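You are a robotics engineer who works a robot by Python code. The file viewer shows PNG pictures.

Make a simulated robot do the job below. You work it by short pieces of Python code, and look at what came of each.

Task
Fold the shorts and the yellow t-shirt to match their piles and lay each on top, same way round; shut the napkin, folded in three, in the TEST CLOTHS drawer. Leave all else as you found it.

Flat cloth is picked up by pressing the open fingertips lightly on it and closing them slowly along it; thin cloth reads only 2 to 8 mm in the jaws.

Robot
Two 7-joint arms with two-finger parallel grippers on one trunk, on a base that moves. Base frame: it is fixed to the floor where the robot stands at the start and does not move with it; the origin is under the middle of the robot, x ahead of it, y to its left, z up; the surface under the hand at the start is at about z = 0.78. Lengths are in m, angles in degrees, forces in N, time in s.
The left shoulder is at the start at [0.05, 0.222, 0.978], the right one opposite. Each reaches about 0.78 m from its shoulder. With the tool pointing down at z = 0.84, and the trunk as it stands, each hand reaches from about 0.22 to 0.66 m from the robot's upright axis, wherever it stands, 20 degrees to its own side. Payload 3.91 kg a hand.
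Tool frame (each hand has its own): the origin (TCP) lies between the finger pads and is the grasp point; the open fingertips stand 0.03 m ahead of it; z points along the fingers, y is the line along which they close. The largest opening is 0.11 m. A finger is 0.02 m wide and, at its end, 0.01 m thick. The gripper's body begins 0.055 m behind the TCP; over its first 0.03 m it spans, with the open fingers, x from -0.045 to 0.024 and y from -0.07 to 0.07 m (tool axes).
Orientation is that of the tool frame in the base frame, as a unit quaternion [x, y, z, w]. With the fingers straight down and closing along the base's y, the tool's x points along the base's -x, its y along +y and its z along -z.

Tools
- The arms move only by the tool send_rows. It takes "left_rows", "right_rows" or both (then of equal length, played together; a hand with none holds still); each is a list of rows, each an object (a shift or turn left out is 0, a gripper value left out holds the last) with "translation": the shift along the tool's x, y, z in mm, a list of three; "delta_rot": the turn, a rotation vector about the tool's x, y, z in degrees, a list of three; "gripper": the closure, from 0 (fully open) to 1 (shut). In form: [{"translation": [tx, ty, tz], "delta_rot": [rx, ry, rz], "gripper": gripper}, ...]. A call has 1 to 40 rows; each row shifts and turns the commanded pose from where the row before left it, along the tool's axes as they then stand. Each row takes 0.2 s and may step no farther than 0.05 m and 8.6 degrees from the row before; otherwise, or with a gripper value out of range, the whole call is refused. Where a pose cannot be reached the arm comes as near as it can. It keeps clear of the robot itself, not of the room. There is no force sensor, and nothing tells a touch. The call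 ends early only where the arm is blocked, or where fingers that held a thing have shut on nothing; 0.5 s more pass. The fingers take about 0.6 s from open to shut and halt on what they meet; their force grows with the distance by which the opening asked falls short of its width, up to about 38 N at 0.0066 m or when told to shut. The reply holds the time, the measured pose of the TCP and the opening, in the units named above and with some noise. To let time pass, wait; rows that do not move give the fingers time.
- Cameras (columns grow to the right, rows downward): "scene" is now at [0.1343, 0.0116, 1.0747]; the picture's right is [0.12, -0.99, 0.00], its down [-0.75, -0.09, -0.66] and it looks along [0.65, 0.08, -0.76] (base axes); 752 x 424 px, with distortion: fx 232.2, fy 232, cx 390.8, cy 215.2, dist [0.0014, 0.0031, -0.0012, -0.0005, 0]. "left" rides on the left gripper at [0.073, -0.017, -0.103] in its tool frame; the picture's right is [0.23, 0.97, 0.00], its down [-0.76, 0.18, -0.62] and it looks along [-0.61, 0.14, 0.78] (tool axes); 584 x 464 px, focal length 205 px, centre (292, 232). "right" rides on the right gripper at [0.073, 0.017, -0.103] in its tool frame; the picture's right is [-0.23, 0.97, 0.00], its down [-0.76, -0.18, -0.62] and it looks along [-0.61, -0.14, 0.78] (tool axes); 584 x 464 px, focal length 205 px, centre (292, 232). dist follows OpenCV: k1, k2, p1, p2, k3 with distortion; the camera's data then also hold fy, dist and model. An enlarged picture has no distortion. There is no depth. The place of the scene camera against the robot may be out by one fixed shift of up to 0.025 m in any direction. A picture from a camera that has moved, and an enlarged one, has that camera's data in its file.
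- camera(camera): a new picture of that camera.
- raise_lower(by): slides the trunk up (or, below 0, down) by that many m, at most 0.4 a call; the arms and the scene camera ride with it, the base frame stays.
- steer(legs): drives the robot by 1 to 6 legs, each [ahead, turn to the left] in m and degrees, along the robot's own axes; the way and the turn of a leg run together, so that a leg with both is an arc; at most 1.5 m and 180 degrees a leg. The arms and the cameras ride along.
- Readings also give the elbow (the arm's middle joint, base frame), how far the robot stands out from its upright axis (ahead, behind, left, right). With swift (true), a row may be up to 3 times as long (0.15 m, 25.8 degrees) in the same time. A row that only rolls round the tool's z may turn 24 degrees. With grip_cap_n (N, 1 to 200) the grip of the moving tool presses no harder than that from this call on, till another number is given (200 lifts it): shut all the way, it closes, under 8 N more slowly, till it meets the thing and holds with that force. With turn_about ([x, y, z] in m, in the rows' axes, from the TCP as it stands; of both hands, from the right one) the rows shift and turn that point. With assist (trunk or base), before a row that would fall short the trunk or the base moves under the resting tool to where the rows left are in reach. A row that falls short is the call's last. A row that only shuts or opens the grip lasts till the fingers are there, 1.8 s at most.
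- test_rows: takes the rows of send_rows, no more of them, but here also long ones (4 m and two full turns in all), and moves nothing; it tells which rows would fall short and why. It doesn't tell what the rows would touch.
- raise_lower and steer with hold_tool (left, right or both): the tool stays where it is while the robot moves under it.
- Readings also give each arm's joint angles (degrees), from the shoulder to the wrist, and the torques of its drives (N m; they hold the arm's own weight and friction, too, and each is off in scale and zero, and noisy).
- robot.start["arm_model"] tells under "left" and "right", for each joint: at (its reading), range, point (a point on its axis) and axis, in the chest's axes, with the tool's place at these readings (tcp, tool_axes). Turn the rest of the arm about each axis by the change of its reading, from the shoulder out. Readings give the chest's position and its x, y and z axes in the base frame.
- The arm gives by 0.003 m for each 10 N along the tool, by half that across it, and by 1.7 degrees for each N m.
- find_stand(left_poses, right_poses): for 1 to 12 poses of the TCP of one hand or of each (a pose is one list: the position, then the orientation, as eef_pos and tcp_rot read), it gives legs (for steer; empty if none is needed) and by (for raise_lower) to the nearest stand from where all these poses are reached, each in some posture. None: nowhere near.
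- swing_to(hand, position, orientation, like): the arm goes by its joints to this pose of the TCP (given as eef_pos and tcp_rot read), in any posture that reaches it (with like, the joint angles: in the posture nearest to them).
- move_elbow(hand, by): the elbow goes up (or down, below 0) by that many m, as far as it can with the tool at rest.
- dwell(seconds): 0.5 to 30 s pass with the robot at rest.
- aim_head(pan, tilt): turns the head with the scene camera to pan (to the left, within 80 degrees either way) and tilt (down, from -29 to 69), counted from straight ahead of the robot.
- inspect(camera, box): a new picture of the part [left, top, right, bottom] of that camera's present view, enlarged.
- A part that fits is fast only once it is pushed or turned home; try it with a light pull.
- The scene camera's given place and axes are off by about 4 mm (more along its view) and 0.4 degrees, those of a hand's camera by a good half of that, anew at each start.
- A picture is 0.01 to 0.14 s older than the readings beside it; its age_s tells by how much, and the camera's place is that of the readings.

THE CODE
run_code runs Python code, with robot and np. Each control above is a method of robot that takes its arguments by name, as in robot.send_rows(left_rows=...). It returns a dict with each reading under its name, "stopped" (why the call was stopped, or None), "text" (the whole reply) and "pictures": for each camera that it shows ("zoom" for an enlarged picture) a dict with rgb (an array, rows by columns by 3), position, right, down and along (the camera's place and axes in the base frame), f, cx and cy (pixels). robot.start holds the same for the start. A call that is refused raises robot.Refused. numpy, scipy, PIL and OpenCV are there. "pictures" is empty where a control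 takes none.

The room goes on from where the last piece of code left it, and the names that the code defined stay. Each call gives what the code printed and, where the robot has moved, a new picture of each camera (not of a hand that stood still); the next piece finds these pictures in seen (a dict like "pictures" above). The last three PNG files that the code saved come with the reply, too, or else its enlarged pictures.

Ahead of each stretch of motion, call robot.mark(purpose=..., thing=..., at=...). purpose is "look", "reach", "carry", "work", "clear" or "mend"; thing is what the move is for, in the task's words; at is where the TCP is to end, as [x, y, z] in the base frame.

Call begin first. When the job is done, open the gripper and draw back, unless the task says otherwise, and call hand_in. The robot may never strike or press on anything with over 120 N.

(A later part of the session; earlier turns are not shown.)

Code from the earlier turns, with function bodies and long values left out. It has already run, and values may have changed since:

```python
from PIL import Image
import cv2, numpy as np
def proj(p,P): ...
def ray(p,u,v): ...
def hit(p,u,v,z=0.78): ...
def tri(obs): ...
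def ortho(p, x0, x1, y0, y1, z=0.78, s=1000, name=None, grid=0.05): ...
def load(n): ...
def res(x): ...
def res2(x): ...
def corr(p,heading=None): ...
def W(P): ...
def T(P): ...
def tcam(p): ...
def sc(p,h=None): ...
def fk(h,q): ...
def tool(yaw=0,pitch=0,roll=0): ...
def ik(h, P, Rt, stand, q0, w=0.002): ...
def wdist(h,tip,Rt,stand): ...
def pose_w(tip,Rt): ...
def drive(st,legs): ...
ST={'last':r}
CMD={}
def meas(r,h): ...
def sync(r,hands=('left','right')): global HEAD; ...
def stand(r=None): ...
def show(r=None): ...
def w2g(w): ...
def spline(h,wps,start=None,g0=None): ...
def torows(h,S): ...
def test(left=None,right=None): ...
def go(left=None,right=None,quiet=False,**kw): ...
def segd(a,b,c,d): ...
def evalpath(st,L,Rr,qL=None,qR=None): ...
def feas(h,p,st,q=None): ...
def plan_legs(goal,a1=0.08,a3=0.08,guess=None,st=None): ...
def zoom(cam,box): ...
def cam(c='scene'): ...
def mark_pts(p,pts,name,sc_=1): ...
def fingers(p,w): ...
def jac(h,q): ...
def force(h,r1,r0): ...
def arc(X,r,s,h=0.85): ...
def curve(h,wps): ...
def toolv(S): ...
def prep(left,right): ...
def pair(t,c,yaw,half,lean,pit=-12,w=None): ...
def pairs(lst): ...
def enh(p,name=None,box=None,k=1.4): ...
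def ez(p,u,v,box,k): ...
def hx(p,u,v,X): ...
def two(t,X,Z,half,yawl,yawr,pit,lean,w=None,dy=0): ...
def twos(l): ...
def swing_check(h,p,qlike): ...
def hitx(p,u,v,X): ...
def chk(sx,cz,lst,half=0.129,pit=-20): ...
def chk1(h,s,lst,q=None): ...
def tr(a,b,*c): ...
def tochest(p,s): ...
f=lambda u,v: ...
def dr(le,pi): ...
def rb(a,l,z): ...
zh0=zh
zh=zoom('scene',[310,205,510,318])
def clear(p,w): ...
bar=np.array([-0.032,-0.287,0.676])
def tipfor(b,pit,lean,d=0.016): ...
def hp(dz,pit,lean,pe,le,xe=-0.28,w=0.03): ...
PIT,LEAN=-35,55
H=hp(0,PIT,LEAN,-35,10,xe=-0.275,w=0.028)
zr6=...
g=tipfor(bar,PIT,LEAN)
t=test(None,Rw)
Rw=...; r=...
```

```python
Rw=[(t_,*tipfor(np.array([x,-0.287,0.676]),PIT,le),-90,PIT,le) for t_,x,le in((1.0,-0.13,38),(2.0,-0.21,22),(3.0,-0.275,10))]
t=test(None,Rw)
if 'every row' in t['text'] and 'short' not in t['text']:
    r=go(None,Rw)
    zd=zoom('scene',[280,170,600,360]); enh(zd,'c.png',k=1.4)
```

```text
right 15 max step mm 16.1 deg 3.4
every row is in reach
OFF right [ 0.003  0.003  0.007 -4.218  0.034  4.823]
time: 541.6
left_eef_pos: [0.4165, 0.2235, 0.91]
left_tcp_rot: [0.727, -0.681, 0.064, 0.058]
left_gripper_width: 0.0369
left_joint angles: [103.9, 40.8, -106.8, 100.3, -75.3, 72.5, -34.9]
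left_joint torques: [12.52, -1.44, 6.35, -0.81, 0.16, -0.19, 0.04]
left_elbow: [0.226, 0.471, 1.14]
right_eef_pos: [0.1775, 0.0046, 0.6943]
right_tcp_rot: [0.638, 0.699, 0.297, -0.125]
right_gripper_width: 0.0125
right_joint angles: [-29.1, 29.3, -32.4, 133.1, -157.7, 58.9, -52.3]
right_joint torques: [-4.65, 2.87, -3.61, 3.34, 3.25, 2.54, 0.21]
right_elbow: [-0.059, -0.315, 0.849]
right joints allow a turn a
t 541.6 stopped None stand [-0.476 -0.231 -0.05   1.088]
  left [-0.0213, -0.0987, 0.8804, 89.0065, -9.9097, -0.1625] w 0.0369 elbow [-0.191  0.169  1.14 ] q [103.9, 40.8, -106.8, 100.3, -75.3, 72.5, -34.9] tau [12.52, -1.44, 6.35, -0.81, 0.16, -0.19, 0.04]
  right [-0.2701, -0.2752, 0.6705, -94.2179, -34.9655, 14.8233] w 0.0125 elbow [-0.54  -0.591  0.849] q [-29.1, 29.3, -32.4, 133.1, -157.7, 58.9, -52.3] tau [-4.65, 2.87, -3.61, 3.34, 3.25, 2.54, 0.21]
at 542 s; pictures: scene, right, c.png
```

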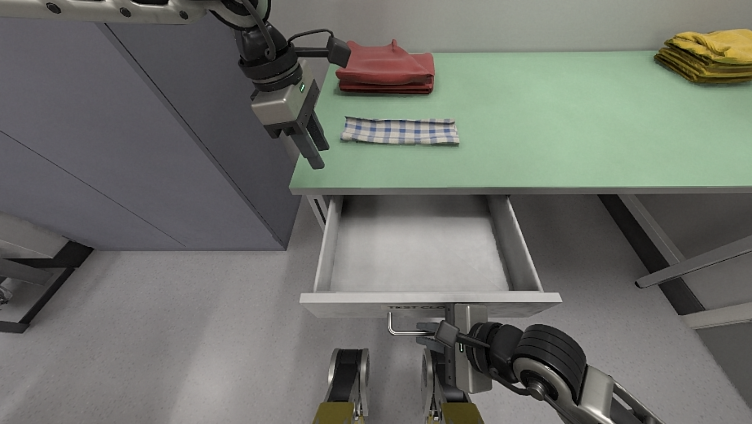

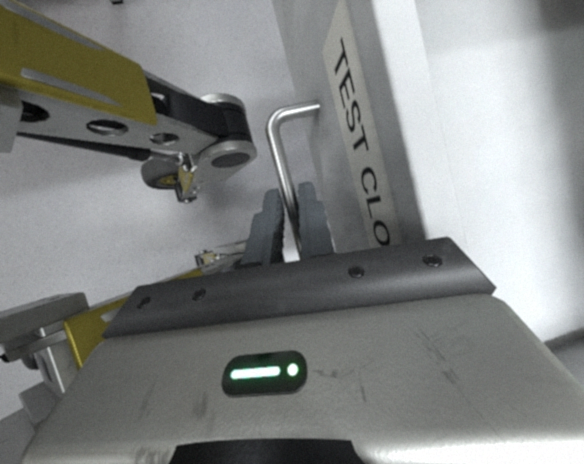

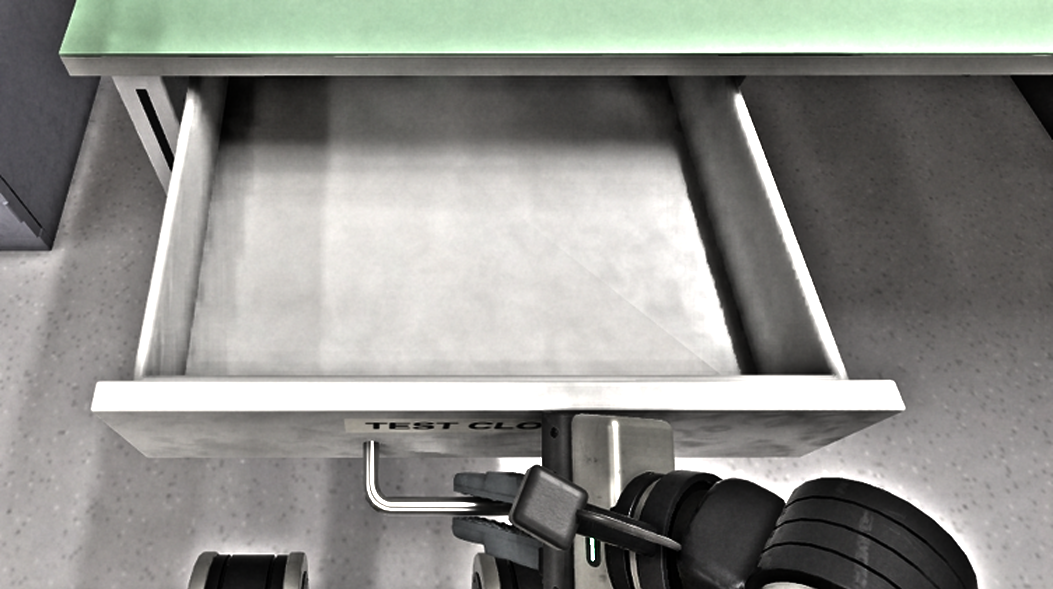

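```python
print(r['text'][-520:])
print(CMD['right'], Rw[-1])
pr=cam('right')
print('front top corners',[np.round(hit(zd,u/1.4,v/1.4,zz),3).tolist() for zz in(0.73,0.745) for u,v in((96,380),(92,410),(895,380),(905,410))])
print('bottom corners',np.round(hit(zd,140/1.4,457/1.4,0.632),3),np.round(hit(zd,800/1.4,457/1.4,0.632),3))
```

```text
ght_joint angles: [-29.1, 29.3, -32.4, 133.1, -157.7, 58.9, -52.3]
right_joint torques: [-4.65, 2.87, -3.61, 3.34, 3.25, 2.54, 0.21]
right_elbow: [-0.059, -0.315, 0.849]
right joints allow a turn about the tool's z of: [70.0, -50.0]
trunk travel left (down, up): [-0.33, 0.152]
robot x, y, heading: [-0.0257, 0.0486, 4.7]
stands out: [0.51, 0.29, 0.47, 0.43]
chest position: [-0.0241, 0.0475, 1.0884]
chest axes: [[0.9969, 0.0792, 0.0007], [-0.0792, 0.9969, -0.0003], [-0.0008, 0.0002, 1.0]]
head pan, tilt: [-0.1, 55.0]
[ -0.27   -0.275   0.671 -94.218 -34.966  14.823] (3.0, np.float64(-0.27272409184443325), np.float64(-0.27782277701838326), np.float64(0.6630926834542145), -90, -35, 10)
front top corners [[-0.213, -0.054, 0.73], [-0.23, -0.056, 0.73], [-0.215, -0.526, 0.73], [-0.232, -0.524, 0.73], [-0.217, -0.06, 0.745], [-0.234, -0.061, 0.745], [-0.219, -0.515, 0.745], [-0.236, -0.514, 0.745]]
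bottom corners [-0.236 -0.058  0.632] [-0.238 -0.509  0.632]
at 544 s; pictures: none, as the robot has not moved
```

```python
CMD['right']=np.array(Rw[-1][1:7],float)
Rw2=[(0.6,-0.271,-0.277,0.671,-91,-35,23,0.0),(1.2,-0.272,-0.279,0.674,-90,-35,24,0.028),(1.9,-0.287,-0.308,0.715,-90,-35,22,0.028),(2.9,-0.245,-0.37,0.83,-90,-26,14,0.04)]
t=test(None,Rw2)
if 'every row' in t['text'] and 'short' not in t['text']:
    robot.mark(purpose='clear',thing='TEST CLOTHS drawer',at=W([-0.25,-0.383,0.856]).tolist())
    r=go(None,Rw2,grip_cap_n=200)
    zd=zoom('scene',[280,170,600,360]); enh(zd,'c.png',k=1.4)
```

```text
right 15 max step mm 33.8 deg 5.5
right hand would fall short: row 8, 9, 10, 12, 13, 14, 15 (row 8: the arm would meet the robot's body; short by 0.013 m and 0.0 degrees; the last pose is in reach with the trunk moved by 0.15 m; with assist the robot looks for a place from which the rows are in reach)
at 546 s; pictures: scene
```

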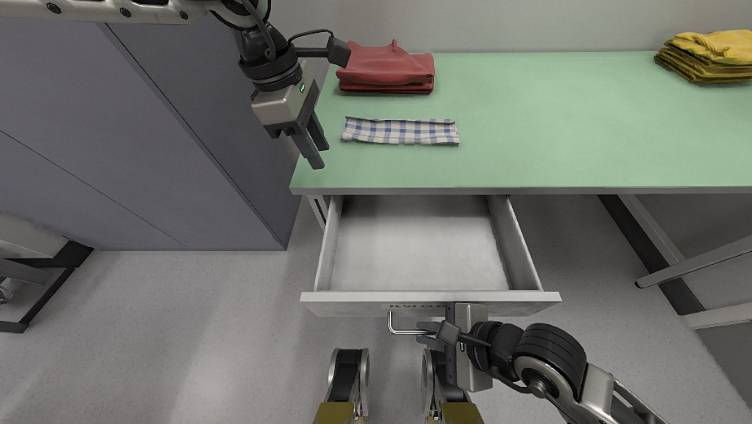

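```python
for le,pi in (((14,4,-4,0),(-35,-33,-30,-22)),((12,0,-8,-4),(-30,-25,-22,-18)),((14,4,-4,0),(-38,-42,-42,-30))):
    Rw2=[(0.6,-0.271,-0.277,0.671,-91,-35,22,0.0),(1.2,-0.272,-0.279,0.675,-90,-35,21,0.028),(1.7,-0.276,-0.295,0.70,-90,pi[0],le[0],0.028),(2.2,-0.278,-0.31,0.745,-90,pi[1],le[1],0.028),(2.7,-0.262,-0.33,0.795,-90,pi[2],le[2],0.03),(3.4,-0.16,-0.36,0.84,-90,pi[3],le[3],0.04)]
    t=test(None,Rw2)
```

```text
right 17 max step mm 40.2 deg 5.4
right hand would fall short: row 11, 12, 13, 14 (row 11: joint 4 at its end (1 is at the shoulder); short by 0.018 m and 3.0 degrees; another posture of the arm reaches the last pose; with assist the robot looks for a place from which the rows are in reach)
right 17 max step mm 40.2 deg 5.6
right hand would fall short: row 11, 12, 13, 14 (row 11: joint 4 at its end (1 is at the shoulder); short by 0.022 m and 5.0 degrees; another posture of the arm reaches the last pose; with assist the robot looks for a place from which the rows are in reach)
right 17 max step mm 40.4 deg 5.4
every row is in reach
at 548 s; pictures: scene
```

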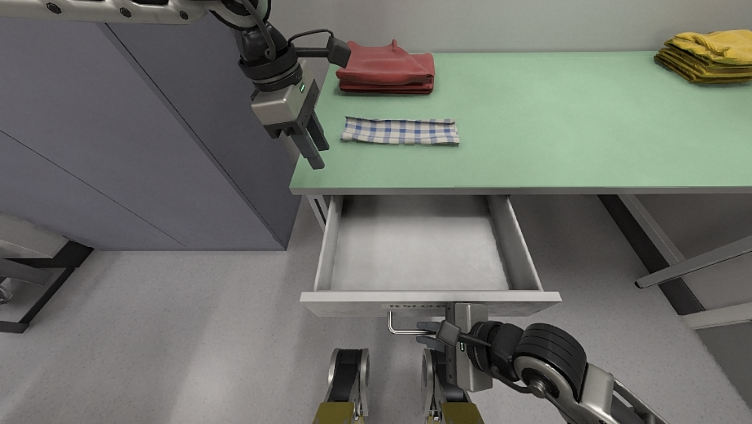

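```python
robot.mark(purpose='clear',thing='TEST CLOTHS drawer',at=W([-0.16,-0.375,0.866]).tolist())
r=go(None,Rw2,grip_cap_n=200)
zd=zoom('scene',[280,170,600,360]); enh(zd,'c.png',k=1.4)
zn=zoom('scene',[330,100,470,160]); ortho(zn,0.08,0.30,-0.43,-0.05,z=0.783,s=2600,name='a.png',grid=0.02)
```

```text
t 552.7 stopped None stand [-0.476 -0.231  0.05   1.087]
  left [-0.0209, -0.0988, 0.88, 89.0065, -9.9097, -0.1625] w 0.0369 elbow [-0.191  0.169  1.139] q [104.0, 40.8, -106.7, 100.3, -75.3, 72.6, -34.9] tau [12.63, -1.04, 6.34, -0.79, 0.2, -0.18, 0.05]
  right [-0.1591, -0.3601, 0.8391, -89.9177, -29.8371, 0.1138] w 0.0408 elbow [-0.327 -0.669  0.904] q [23.6, 47.5, -26.1, 132.5, -100.8, 92.7, -31.6] tau [6.98, 3.32, 3.65, 2.82, 0.19, -0.58, -0.05]
at 553 s; pictures: scene, right, c.png, a.png
```

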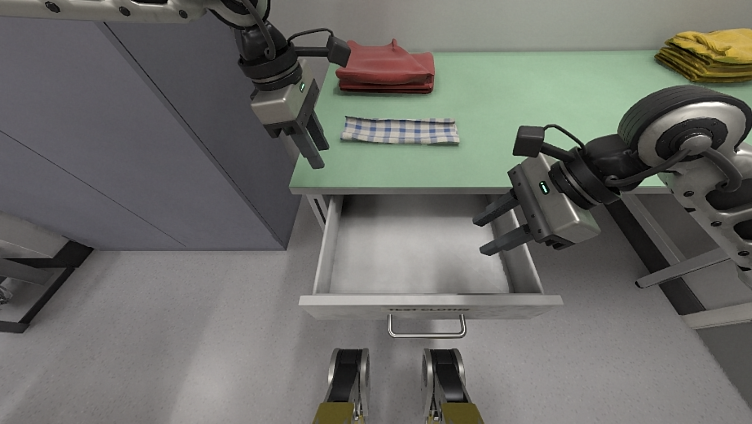

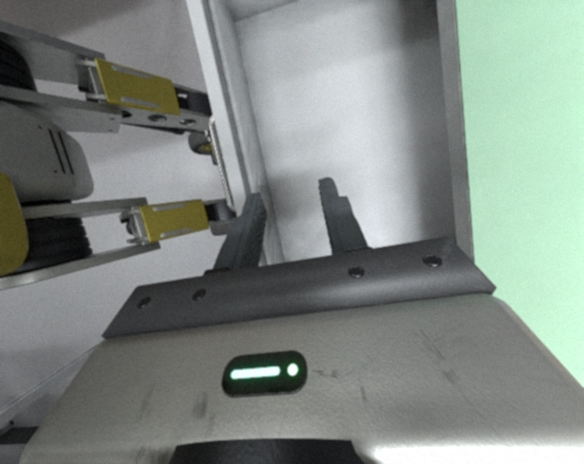

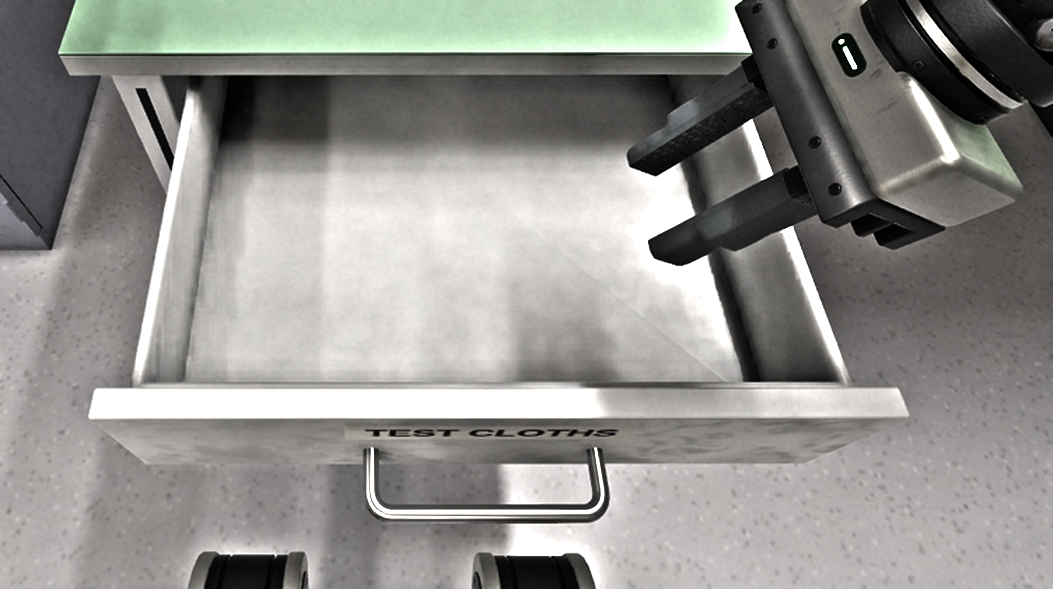

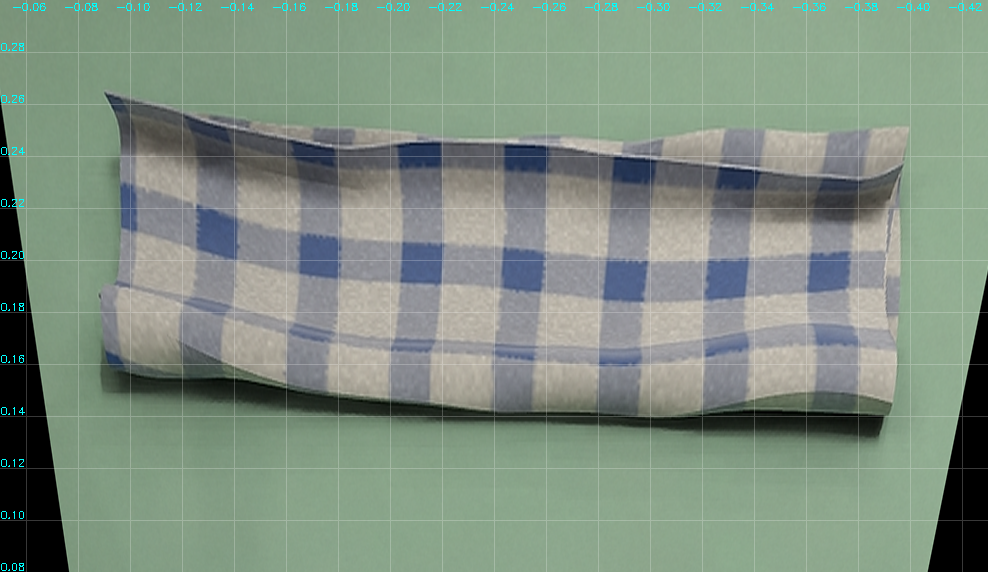

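```python
zr6=zoom('right',[180,0,460,200]); enh(zr6,'a.png',k=1.7)
pl=cam('left'); Image.fromarray(cv2.resize(pl['rgb'],None,fx=1.7,fy=1.7,interpolation=cv2.INTER_CUBIC)).save('b.png')
for zz in (0.635,0.645,0.655): print(zz,[np.round(hit(zd,u/1.4,v/1.4,zz)[:2],3).tolist() for u,v in((224,82),(188,378),(668,80),(745,378))])
for zz in (0.72,0.735): print(zz,[np.round(hit(zd,u/1.4,v/1.4,zz)[:2],3).tolist() for u,v in((195,82),(141,380),(838,380),(95,389),(500,384))])
```

```text
0.635 [[0.093, -0.078], [-0.183, -0.084], [0.093, -0.497], [-0.185, -0.486]]
0.645 [[0.084, -0.081], [-0.186, -0.087], [0.085, -0.491], [-0.188, -0.48]]
0.655 [[0.076, -0.084], [-0.189, -0.089], [0.077, -0.486], [-0.191, -0.475]]
0.72 [[0.022, -0.078], [-0.21, -0.078], [-0.212, -0.498], [-0.215, -0.051], [-0.213, -0.294]]
0.735 [[0.01, -0.083], [-0.214, -0.083], [-0.216, -0.488], [-0.219, -0.057], [-0.217, -0.291]]
at 553 s; pictures: a.png, b.png
```

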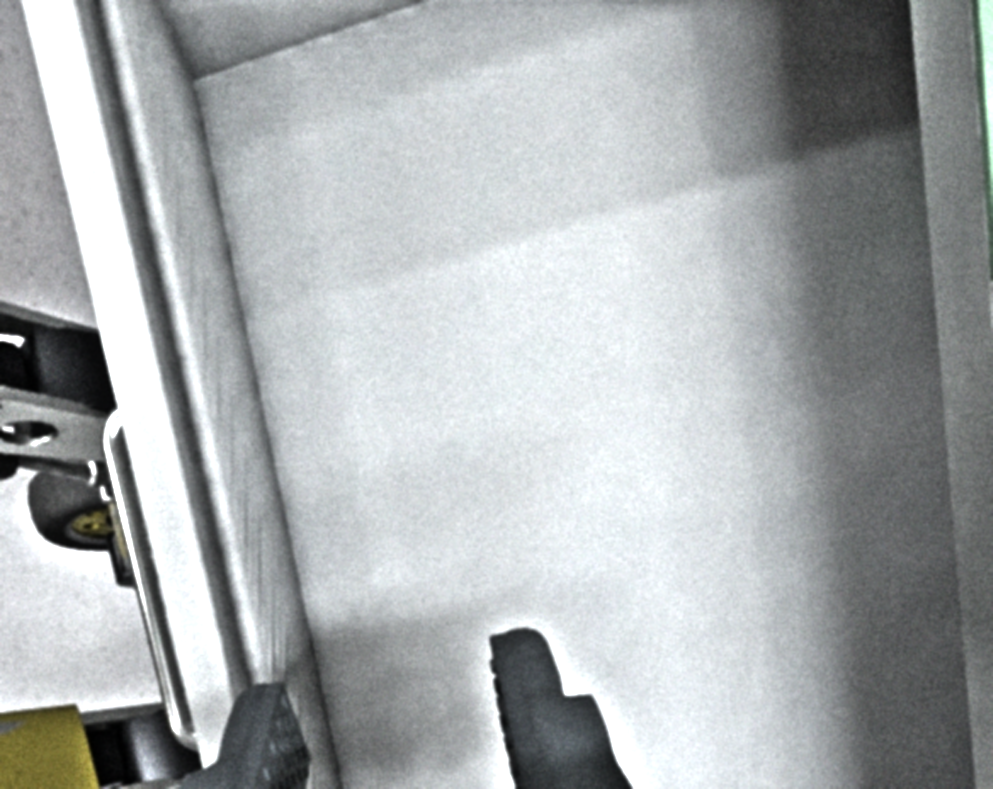

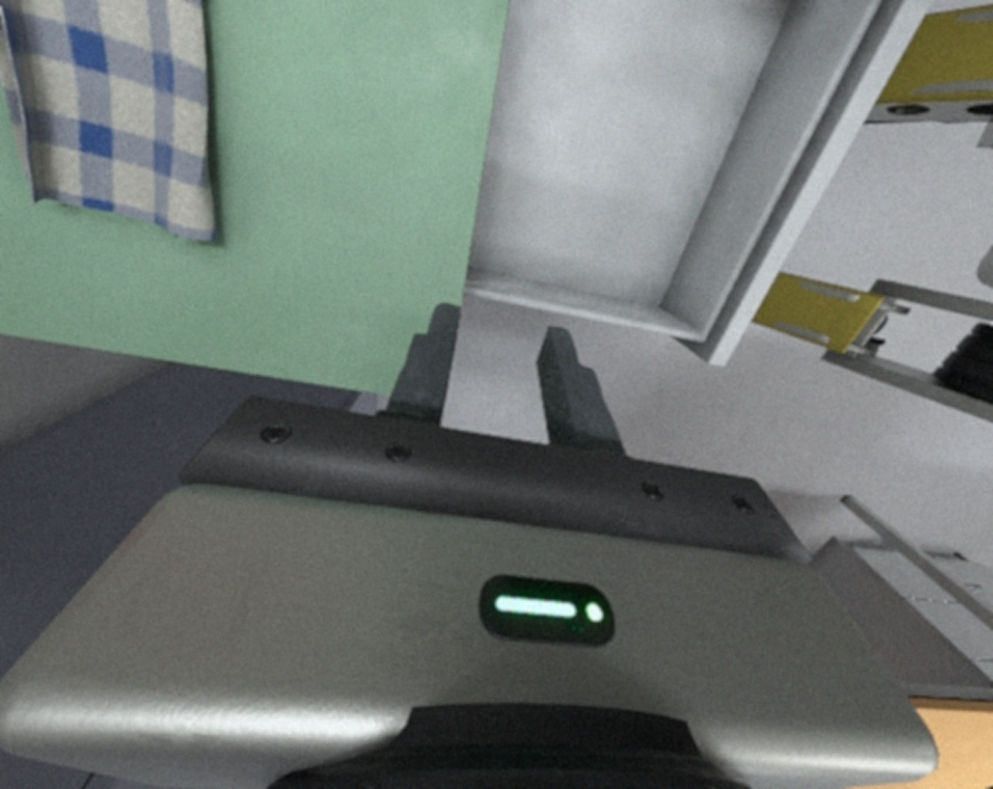

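```python
print(CMD)
ps=cam('scene')
from PIL import Image
Image.fromarray(ps['rgb']).resize((1504,848)).save('s.png')
zn=zoom('scene',[330,100,470,160])
Image.fromarray(zn['rgb']).save('zn.png')
zd=zoom('scene',[280,170,600,360])
Image.fromarray(zd['rgb']).save('zd.png')
```

```text
{'left': array([-0.021, -0.099,  0.881, 89.007, -9.91 , -0.163]), 'right': array([ -0.16,  -0.36,   0.84, -90.  , -30.  ,  -0.  ])}
at 553 s; pictures: s.png, zn.png, zd.png
```

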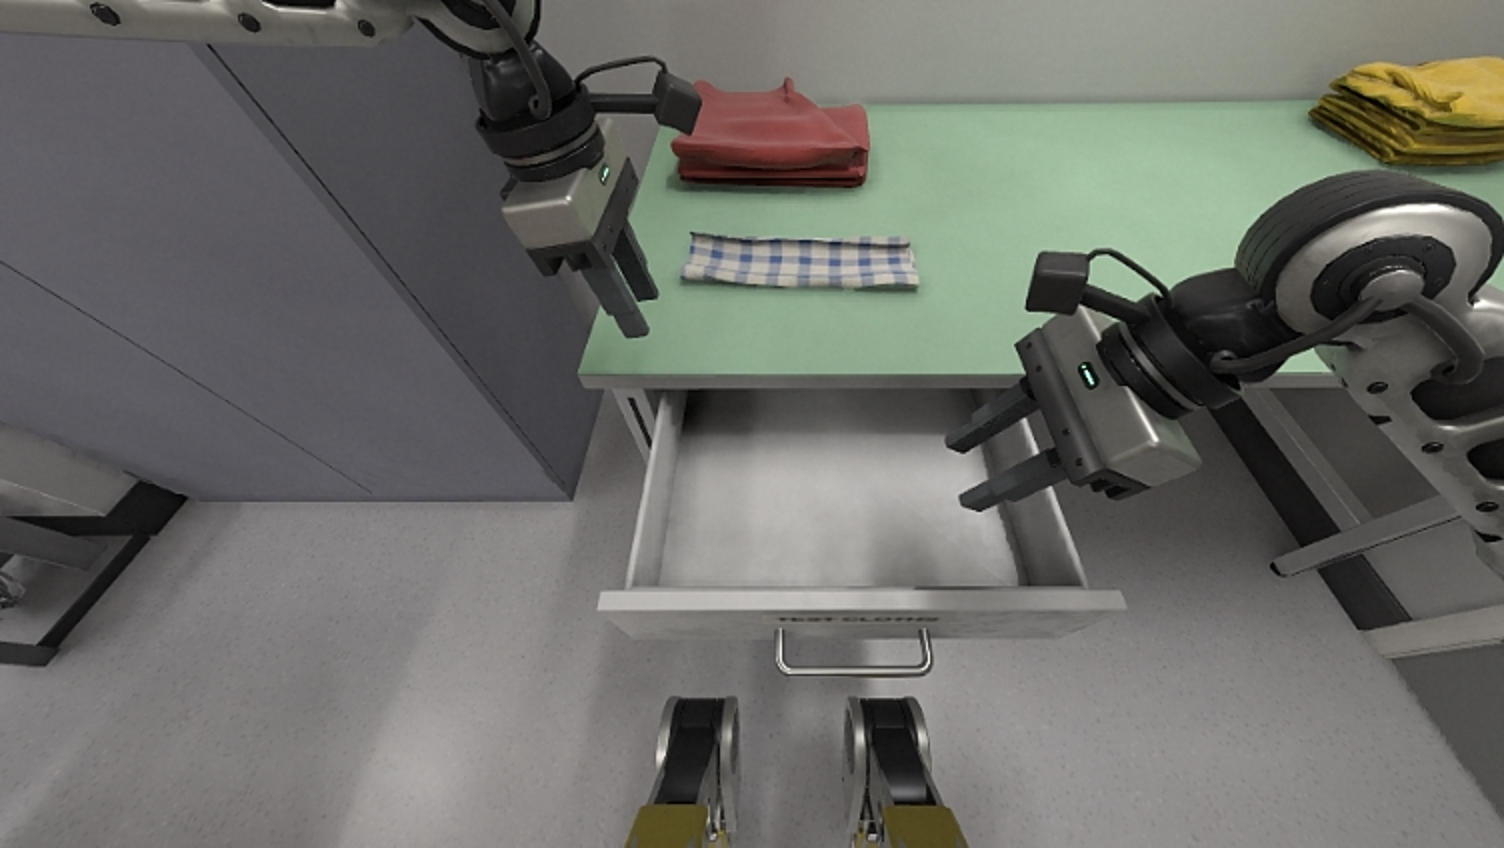

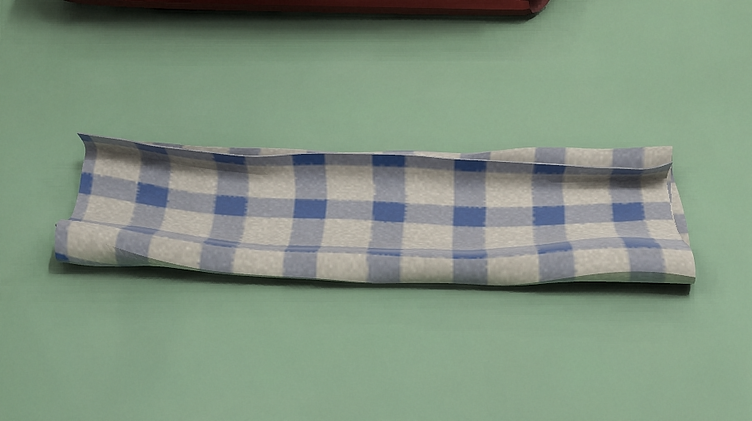

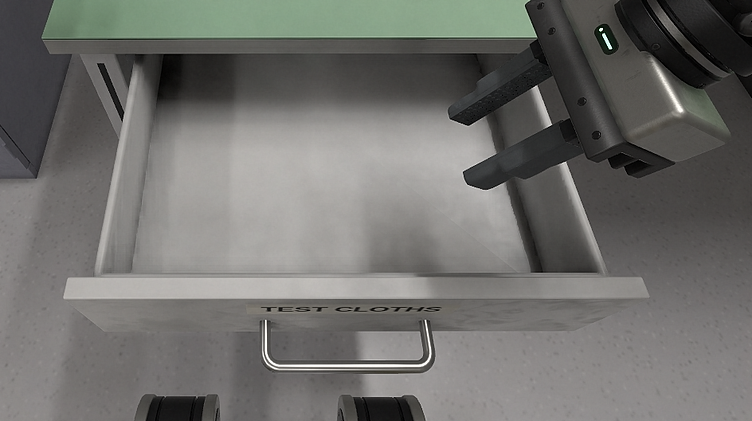

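```python
ortho(zn,0.10,0.30,-0.44,-0.05,z=0.782,s=3000,name='o.png',grid=0.02)
s=stand(); print(s)
for ch in (1.088,1.05,1.13):
    s2=s.copy(); s2[3]=ch; print('chest',ch)
    chk1('left',s2,[(0.10,-0.12,0.83,90,-8,-5),(0.166,-0.122,0.78,90,-8,-3),(0.14,-0.122,0.90,90,-8,-3),(-0.06,-0.165,0.80,90,-8,-3),(-0.13,-0.165,0.66,90,-8,-3)])
    chk1('right',s2,[(0.10,-0.365,0.83,-90,-10,5),(0.152,-0.365,0.78,-90,-8,3),(0.14,-0.365,0.90,-90,-8,3),(-0.06,-0.408,0.80,-90,-8,3),(-0.13,-0.408,0.66,-90,-8,3)])
try:
    print(tr((zr6,196/1.7,80/1.7),(pl,661/1.7,307/1.7)))
except Exception as e: print(e)
print(ST['last']['text'])
```

```text
[-0.476 -0.231  0.05   1.087]
chest 1.088
left (0.1, -0.12, 0.83, 90, -8, -5) e 0.0 [94, 22, -107, 65, -77, 69, -50] elb [-0.14, 0.08, 1.1] wd 0.516
left (0.166, -0.122, 0.78, 90, -8, -3) e 0.5 [82, -4, -103, 8, -72, 75, -80] elb [-0.13, -0.05, 1.04] wd 0.594
left (0.14, -0.122, 0.9, 90, -8, -3) e 1.8 [93, -6, -101, 5, -71, 92, -79] elb [-0.13, -0.06, 1.1] wd 0.562
left (-0.06, -0.165, 0.8, 90, -8, -3) e 0.0 [88, 32, -102, 106, -96, 70, -15] elb [-0.16, 0.13, 1.08] wd 0.383
left (-0.13, -0.165, 0.66, 90, -8, -3) e 0.0 [71, 31, -111, 108, -120, 60, -3] elb [-0.18, 0.13, 0.99] wd 0.376
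right (0.1, -0.365, 0.83, -90, -10, 5) e 0.0 [64, 19, -48, 67, -122, 97, -57] elb [-0.16, -0.54, 0.97] wd 0.512
right (0.152, -0.365, 0.78, -90, -8, 3) e 0.0 [72, 5, -51, 29, -124, 85, -73] elb [-0.14, -0.47, 1.01] wd 0.577
right (0.14, -0.365, 0.9, -90, -8, 3) e 0.0 [79, 10, -48, 44, -122, 101, -65] elb [-0.13, -0.49, 1.04] wd 0.559
right (-0.06, -0.408, 0.8, -90, -8, 3) e 0.0 [43, 42, -44, 112, -116, 102, -38] elb [-0.26, -0.64, 0.93] wd 0.362
right (-0.13, -0.408, 0.66, -90, -8, 3) e 0.0 [23, 46, -53, 114, -131, 81, -38] elb [-0.33, -0.66, 0.89] wd 0.354
chest 1.05
left (0.1, -0.12, 0.83, 90, -8, -5) e 0.0 [98, 22, -105, 66, -75, 73, -49] elb [-0.15, 0.09, 1.08] wd 0.514
left (0.166, -0.122, 0.78, 90, -8, -3) e 0.2 [86, -4, -102, 8, -72, 79, -79] elb [-0.13, -0.05, 1.02] wd 0.589
left (0.14, -0.122, 0.9, 90, -8, -3) e 0.0 [101, 10, -101, 39, -70, 86, -62] elb [-0.13, 0.03, 1.1] wd 0.565
left (-0.06, -0.165, 0.8, 90, -8, -3) e 0.0 [98, 32, -106, 108, -88, 69, -15] elb [-0.17, 0.13, 1.08] wd 0.378
left (-0.13, -0.165, 0.66, 90, -8, -3) e 0.0 [80, 31, -115, 113, -114, 59, 0] elb [-0.17, 0.13, 1.0] wd 0.356
right (0.1, -0.365, 0.83, -90, -10, 5) e 0.0 [67, 19, -47, 67, -120, 101, -56] elb [-0.16, -0.54, 0.95] wd 0.51
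right (0.152, -0.365, 0.78, -90, -8, 3) e 0.0 [74, 7, -50, 34, -123, 90, -71] elb [-0.14, -0.47, 0.98] wd 0.572
right (0.14, -0.365, 0.9, -90, -8, 3) e 0.0 [83, 9, -48, 41, -120, 104, -66] elb [-0.13, -0.49, 1.03] wd 0.562
right (-0.06, -0.408, 0.8, -90, -8, 3) e 0.0 [47, 41, -42, 113, -112, 107, -36] elb [-0.24, -0.64, 0.9] wd 0.357
right (-0.13, -0.408, 0.66, -90, -8, 3) e 0.0 [26, 48, -51, 119, -128, 87, -36] elb [-0.32, -0.66, 0.87] wd 0.333
chest 1.13
left (0.1, -0.12, 0.83, 90, -8, -5) e 0.0 [90, 21, -108, 63, -79, 65, -50] elb [-0.14, 0.08, 1.12] wd 0.521
left (0.166, -0.122, 0.78, 90, -8, -3) e 1.1 [78, -4, -103, 8, -72, 70, -80] elb [-0.14, -0.05, 1.06] wd 0.602
left (0.14, -0.122, 0.9, 90, -8, -3) e 1.8 [89, -6, -101, 5, -71, 88, -80] elb [-0.13, -0.06, 1.12] wd 0.561
left (-0.06, -0.165, 0.8, 90, -8, -3) e 0.0 [83, 31, -103, 104, -101, 67, -15] elb [-0.16, 0.13, 1.09] wd 0.393
left (-0.13, -0.165, 0.66, 90, -8, -3) e 0.0 [65, 29, -111, 102, -124, 56, -5] elb [-0.19, 0.12, 1.01] wd 0.401
right (0.1, -0.365, 0.83, -90, -10, 5) e 0.0 [60, 19, -48, 64, -123, 92, -59] elb [-0.17, -0.54, 1.0] wd 0.517
right (0.152, -0.365, 0.78, -90, -8, 3) e 0.0 [71, 1, -50, 17, -125, 78, -79] elb [-0.14, -0.44, 1.05] wd 0.585
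right (0.14, -0.365, 0.9, -90, -8, 3) e 0.0 [75, 10, -49, 44, -123, 97, -66] elb [-0.14, -0.49, 1.06] wd 0.558
right (-0.06, -0.408, 0.8, -90, -8, 3) e 0.0 [39, 42, -47, 109, -120, 96, -41] elb [-0.27, -0.64, 0.96] wd 0.372
right (-0.13, -0.408, 0.66, -90, -8, 3) e 0.0 [21, 44, -54, 107, -135, 76, -41] elb [-0.33, -0.65, 0.92] wd 0.381
([-0.2115, -0.0913, 0.6581], [[-0.3, -0.2], [-0.1, -0.1]])
time: 552.7
left_eef_pos: [0.4169, 0.2235, 0.9096]
left_tcp_rot: [0.727, -0.681, 0.064, 0.058]
left_gripper_width: 0.0369
left_joint angles: [104.0, 40.8, -106.7, 100.3, -75.3, 72.6, -34.9]
left_joint torques: [12.63, -1.04, 6.34, -0.79, 0.2, -0.18, 0.05]
left_elbow: [0.226, 0.471, 1.139]
right_eef_pos: [0.3025, -0.0684, 0.8651]
right_tcp_rot: [0.654, 0.712, 0.175, -0.189]
right_gripper_width: 0.0408
right_joint angles: [23.6, 47.5, -26.1, 132.5, -100.8, 92.7, -31.6]
right_joint torques: [6.98, 3.32, 3.65, 2.82, 0.19, -0.58, -0.05]
right_elbow: [0.16, -0.375, 0.904]
right joints allow a turn about the tool's z of: [210.0, -140.0]
trunk travel left (down, up): [-0.33, 0.152]
robot x, y, heading: [-0.0256, 0.0486, 4.8]
stands out: [0.51, 0.29, 0.47, 0.51]
chest position: [-0.0234, 0.0474, 1.0875]
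chest axes: [[0.9968, 0.0794, 0.0], [-0.0794, 0.9968, 0.0], [0.0, 0.0, 1.0]]
head pan, tilt: [-0.1, 55.0]
at 553 s; pictures: o.png
```

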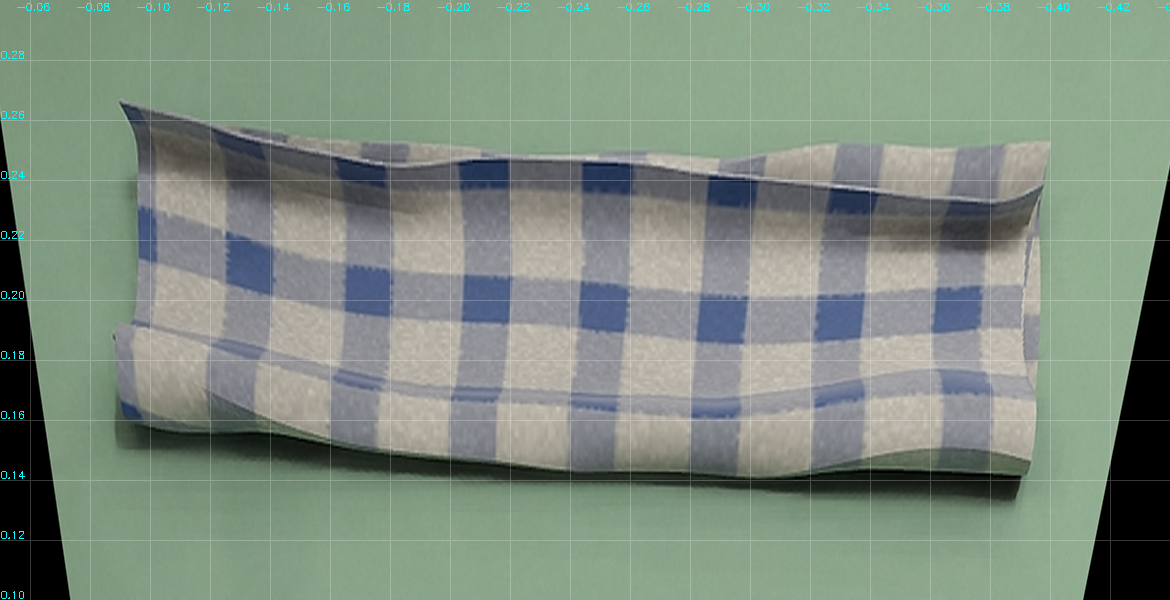

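```python
hl=cam('left'); hr=cam('right')
for p,n in((hl,'hl.png'),(hr,'hr.png')):
    Image.fromarray(cv2.resize(p['rgb'],None,fx=2,fy=2,interpolation=cv2.INTER_CUBIC)).save(n)
zk=zoom('scene',[290,300,520,424]); Image.fromarray(zk['rgb']).save('zk.png')
print(ps['position'],hl['position'],hr['position'])
```

```text
[-0.34  -0.218  1.158] [-0.005 -0.148  1.024] [-0.142 -0.362  0.991]
at 553 s; pictures: hl.png, hr.png, zk.png
```

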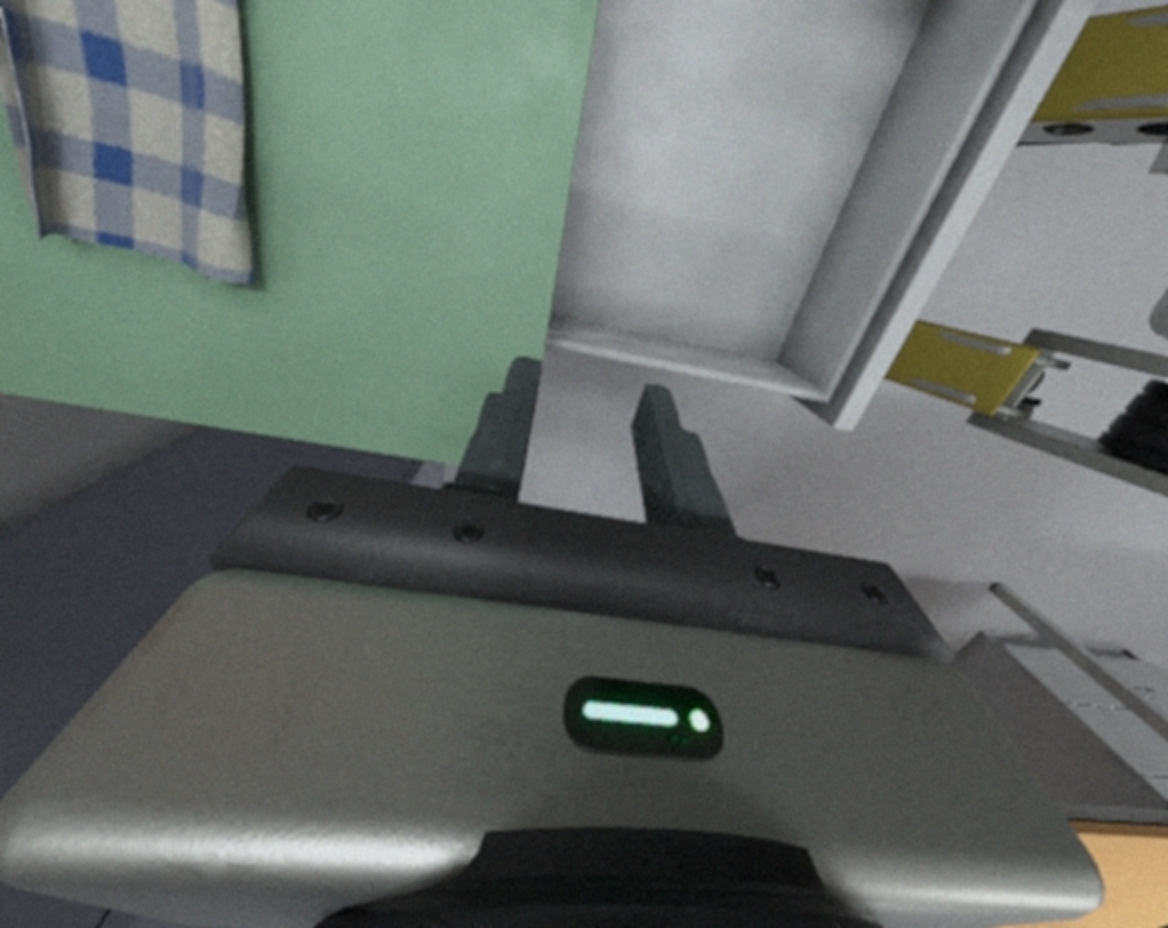

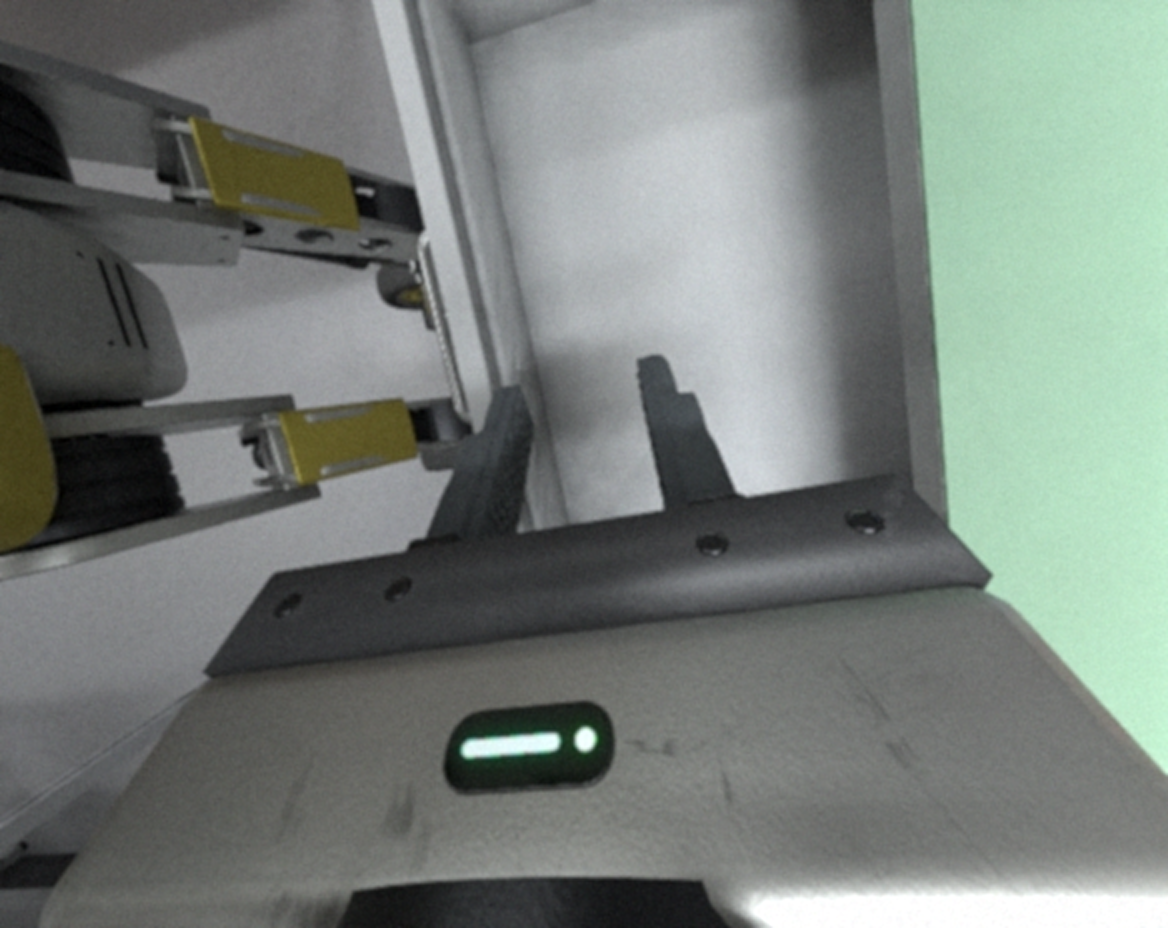

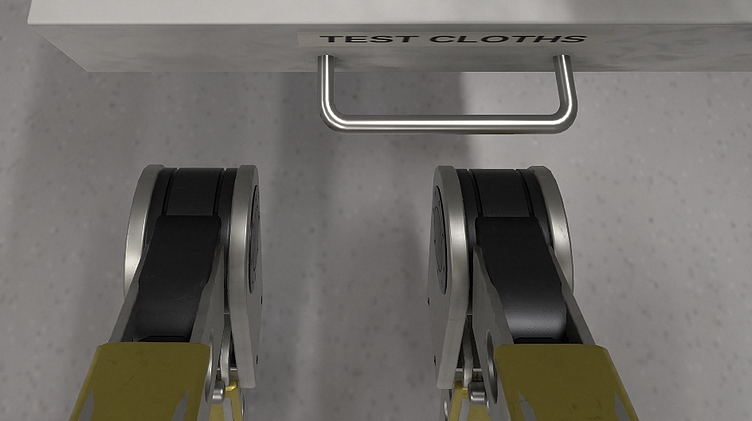

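```python
print(tr((zk,495,345),(hr,403/2,400/2)))
print(tr((zk,608,346),(hr,415/2,457/2)))
print(tr((zk,210,345),(hr,360/2,230/2)))
print('upper end of left plate',tr((hl,1038/2,348/2),(hr,213/2,207/2)), tr((hl,990/2,414/2),(hr,190/2,118/2)))
print('floor corner FL',tr((hl,778/2,362/2),(hr,470/2,43/2)))
print('box top corner FL',tr((hl,832/2,400/2),(zd,96,274)))
for z in (0.40,0.45,0.5,0.55): print(z,hit(zk,490,166,z))
```

```text
([-0.3823, -0.3182, 0.5674], [[0.5, 0.3], [0.0, -0.2]])
([-0.3816, -0.3822, 0.5758], [[-2.9, -1.6], [-0.2, 0.7]])
([-0.3809, -0.1453, 0.5695], [[-0.4, -0.5], [-0.0, 0.2]])
upper end of left plate ([-0.4413, -0.1502, 0.6652], [[1.7, 0.9], [2.4, 0.8]]) ([-0.4382, -0.0855, 0.6666], [[1.0, 0.6], [1.7, 0.7]])
floor corner FL ([-0.2114, -0.0908, 0.6593], [[-0.1, -0.1], [-0.2, -0.1]])
box top corner FL ([-0.2181, -0.0834, 0.7416], [[-0.3, 1.3], [2.5, -0.1]])
0.4 [-0.273 -0.358  0.4  ]
0.45 [-0.277 -0.348  0.45 ]
0.5 [-0.282 -0.339  0.5  ]
0.55 [-0.286 -0.33   0.55 ]
at 553 s; pictures: none, as the robot has not moved
```

```python
robot.mark(purpose='reach',thing='napkin',at=W([0.165,-0.122,0.81]).tolist())
r=robot.steer(legs=[[0.05,0]]); sync(r); show(r); print(r['text'][:200])
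zn=zoom('scene',[320,105,480,175]); ortho(zn,0.10,0.30,-0.44,-0.05,z=0.780,s=3000,name='o.png',grid=0.02)
Image.fromarray(zn['rgb']).save('zn.png')
```

```text
t 556.0 stopped None stand [-0.425 -0.234 -0.25   1.087]
  left [0.0299, -0.099, 0.88, 89.0065, -9.9097, -0.1625] w 0.0369 elbow [-0.14   0.169  1.139] q [104.0, 40.8, -106.7, 100.3, -75.3, 72.6, -34.9] tau [12.74, -1.15, 6.29, -1.01, 0.18, -0.2, 0.05]
  right [-0.1083, -0.3602, 0.8391, -89.9177, -29.8371, 0.1138] w 0.0408 elbow [-0.275 -0.669  0.904] q [23.6, 47.5, -26.1, 132.5, -100.8, 92.7, -31.6] tau [7.47, 3.83, 3.75, 3.01, 0.21, -0.49, -0.03]
time: 556.0
left_eef_pos: [0.4676, 0.2275, 0.9096]
left_tcp_rot: [0.727, -0.681, 0.064, 0.058]
left_gripper_width: 0.0369
left_joint angles: [104.0, 40.8, -106.7, 100.3, -75.3, 72.6, -34.9]
left_joint
at 556 s; pictures: scene, right, left, o.png, zn.png
```

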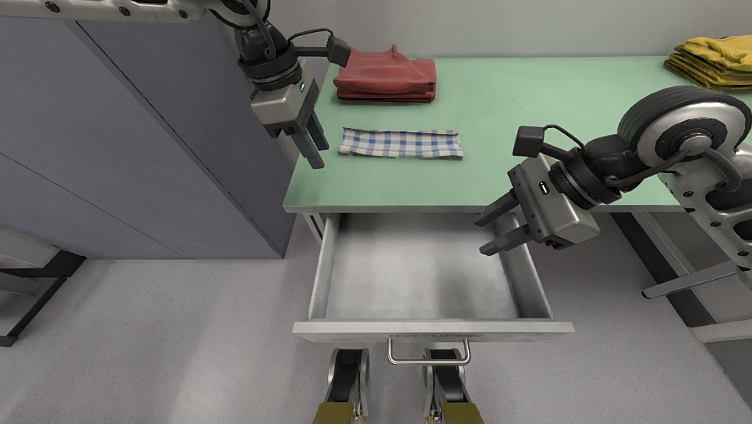

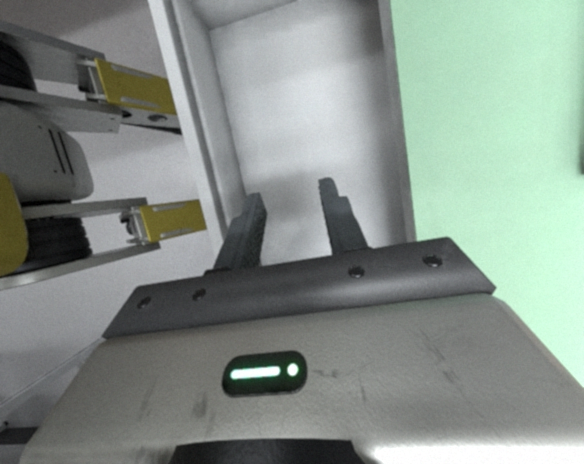

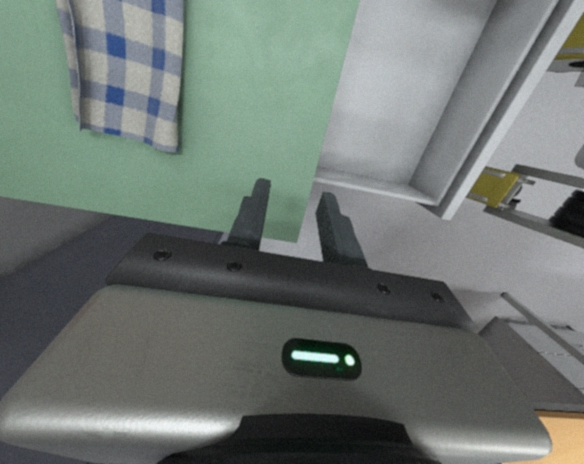

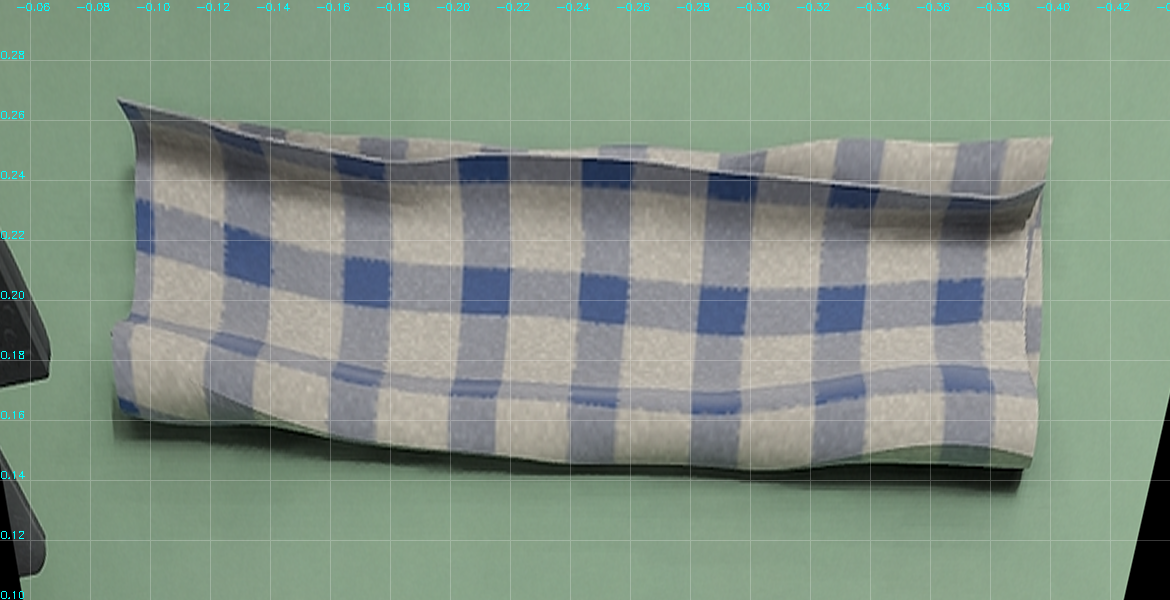

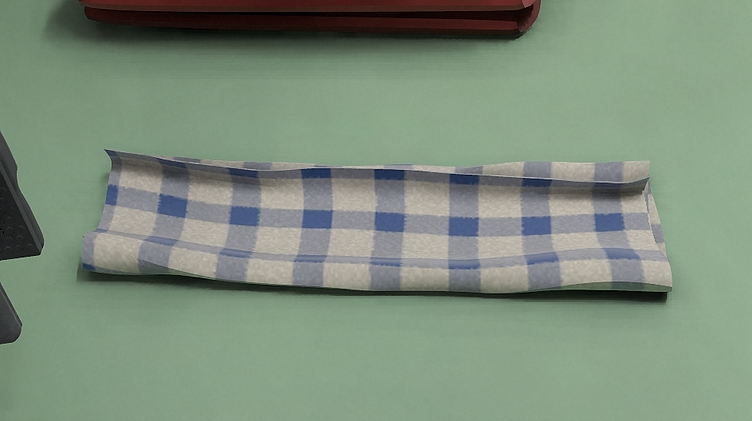

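```python
Lw=[(0.8,0.125,-0.115,0.845,88,-6,-3,0.044),(1.5,0.168,-0.122,0.808,86,-5,-3,0.044)]
Rw=[(0.8,0.075,-0.363,0.845,-90,-12,3,0.044),(1.5,0.153,-0.365,0.808,-90,-5,3,0.044)]
t=test(Lw,Rw)
if 'every row' in t['text'] and 'short' not in t['text']:
    robot.mark(purpose='reach',thing='napkin',at=W([0.168,-0.122,0.81]).tolist())
    r=go(Lw,Rw)
    hl=cam('left'); hr=cam('right')
    a=zoom('left',[170,60,420,260]); b=zoom('right',[164,60,414,260])
    Image.fromarray(a['rgb']).save('a.png'); Image.fromarray(b['rgb']).save('b.png')
    ol=ortho(hl,0.10,0.28,-0.20,-0.06,z=0.783,s=4000,grid=0.02); orr=ortho(hr,0.10,0.28,-0.43,-0.29,z=0.783,s=4000,grid=0.02)
    n=min(len(ol),len(orr)); Image.fromarray(np.hstack([ol[:n],orr[:n]])).save('o.png')
```

```text
left 8 max step mm 25.0 deg 1.3
right 8 max step mm 44.9 deg 4.5
every row is in reach
t 558.0 stopped None stand [-0.426 -0.234 -0.25   1.087]
  left [0.1672, -0.1222, 0.8084, 86.2, -5.2156, -3.04] w 0.0424 elbow [-0.081  0.051  1.085] q [90.7, 15.9, -106.1, 53.6, -77.1, 72.3, -57.9] tau [16.59, -0.02, 4.65, -0.72, 0.01, -0.25, 0.09]
  right [0.1524, -0.3648, 0.8087, -89.7643, -4.9025, 2.974] w 0.0439 elbow [-0.104 -0.53   0.985] q [67.2, 17.5, -56.5, 61.4, -119.7, 95.4, -55.9] tau [15.69, 0.31, 4.48, 3.46, -0.06, -0.21, 0.07]
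at 558 s; pictures: scene, right, left, a.png, b.png, o.png
```

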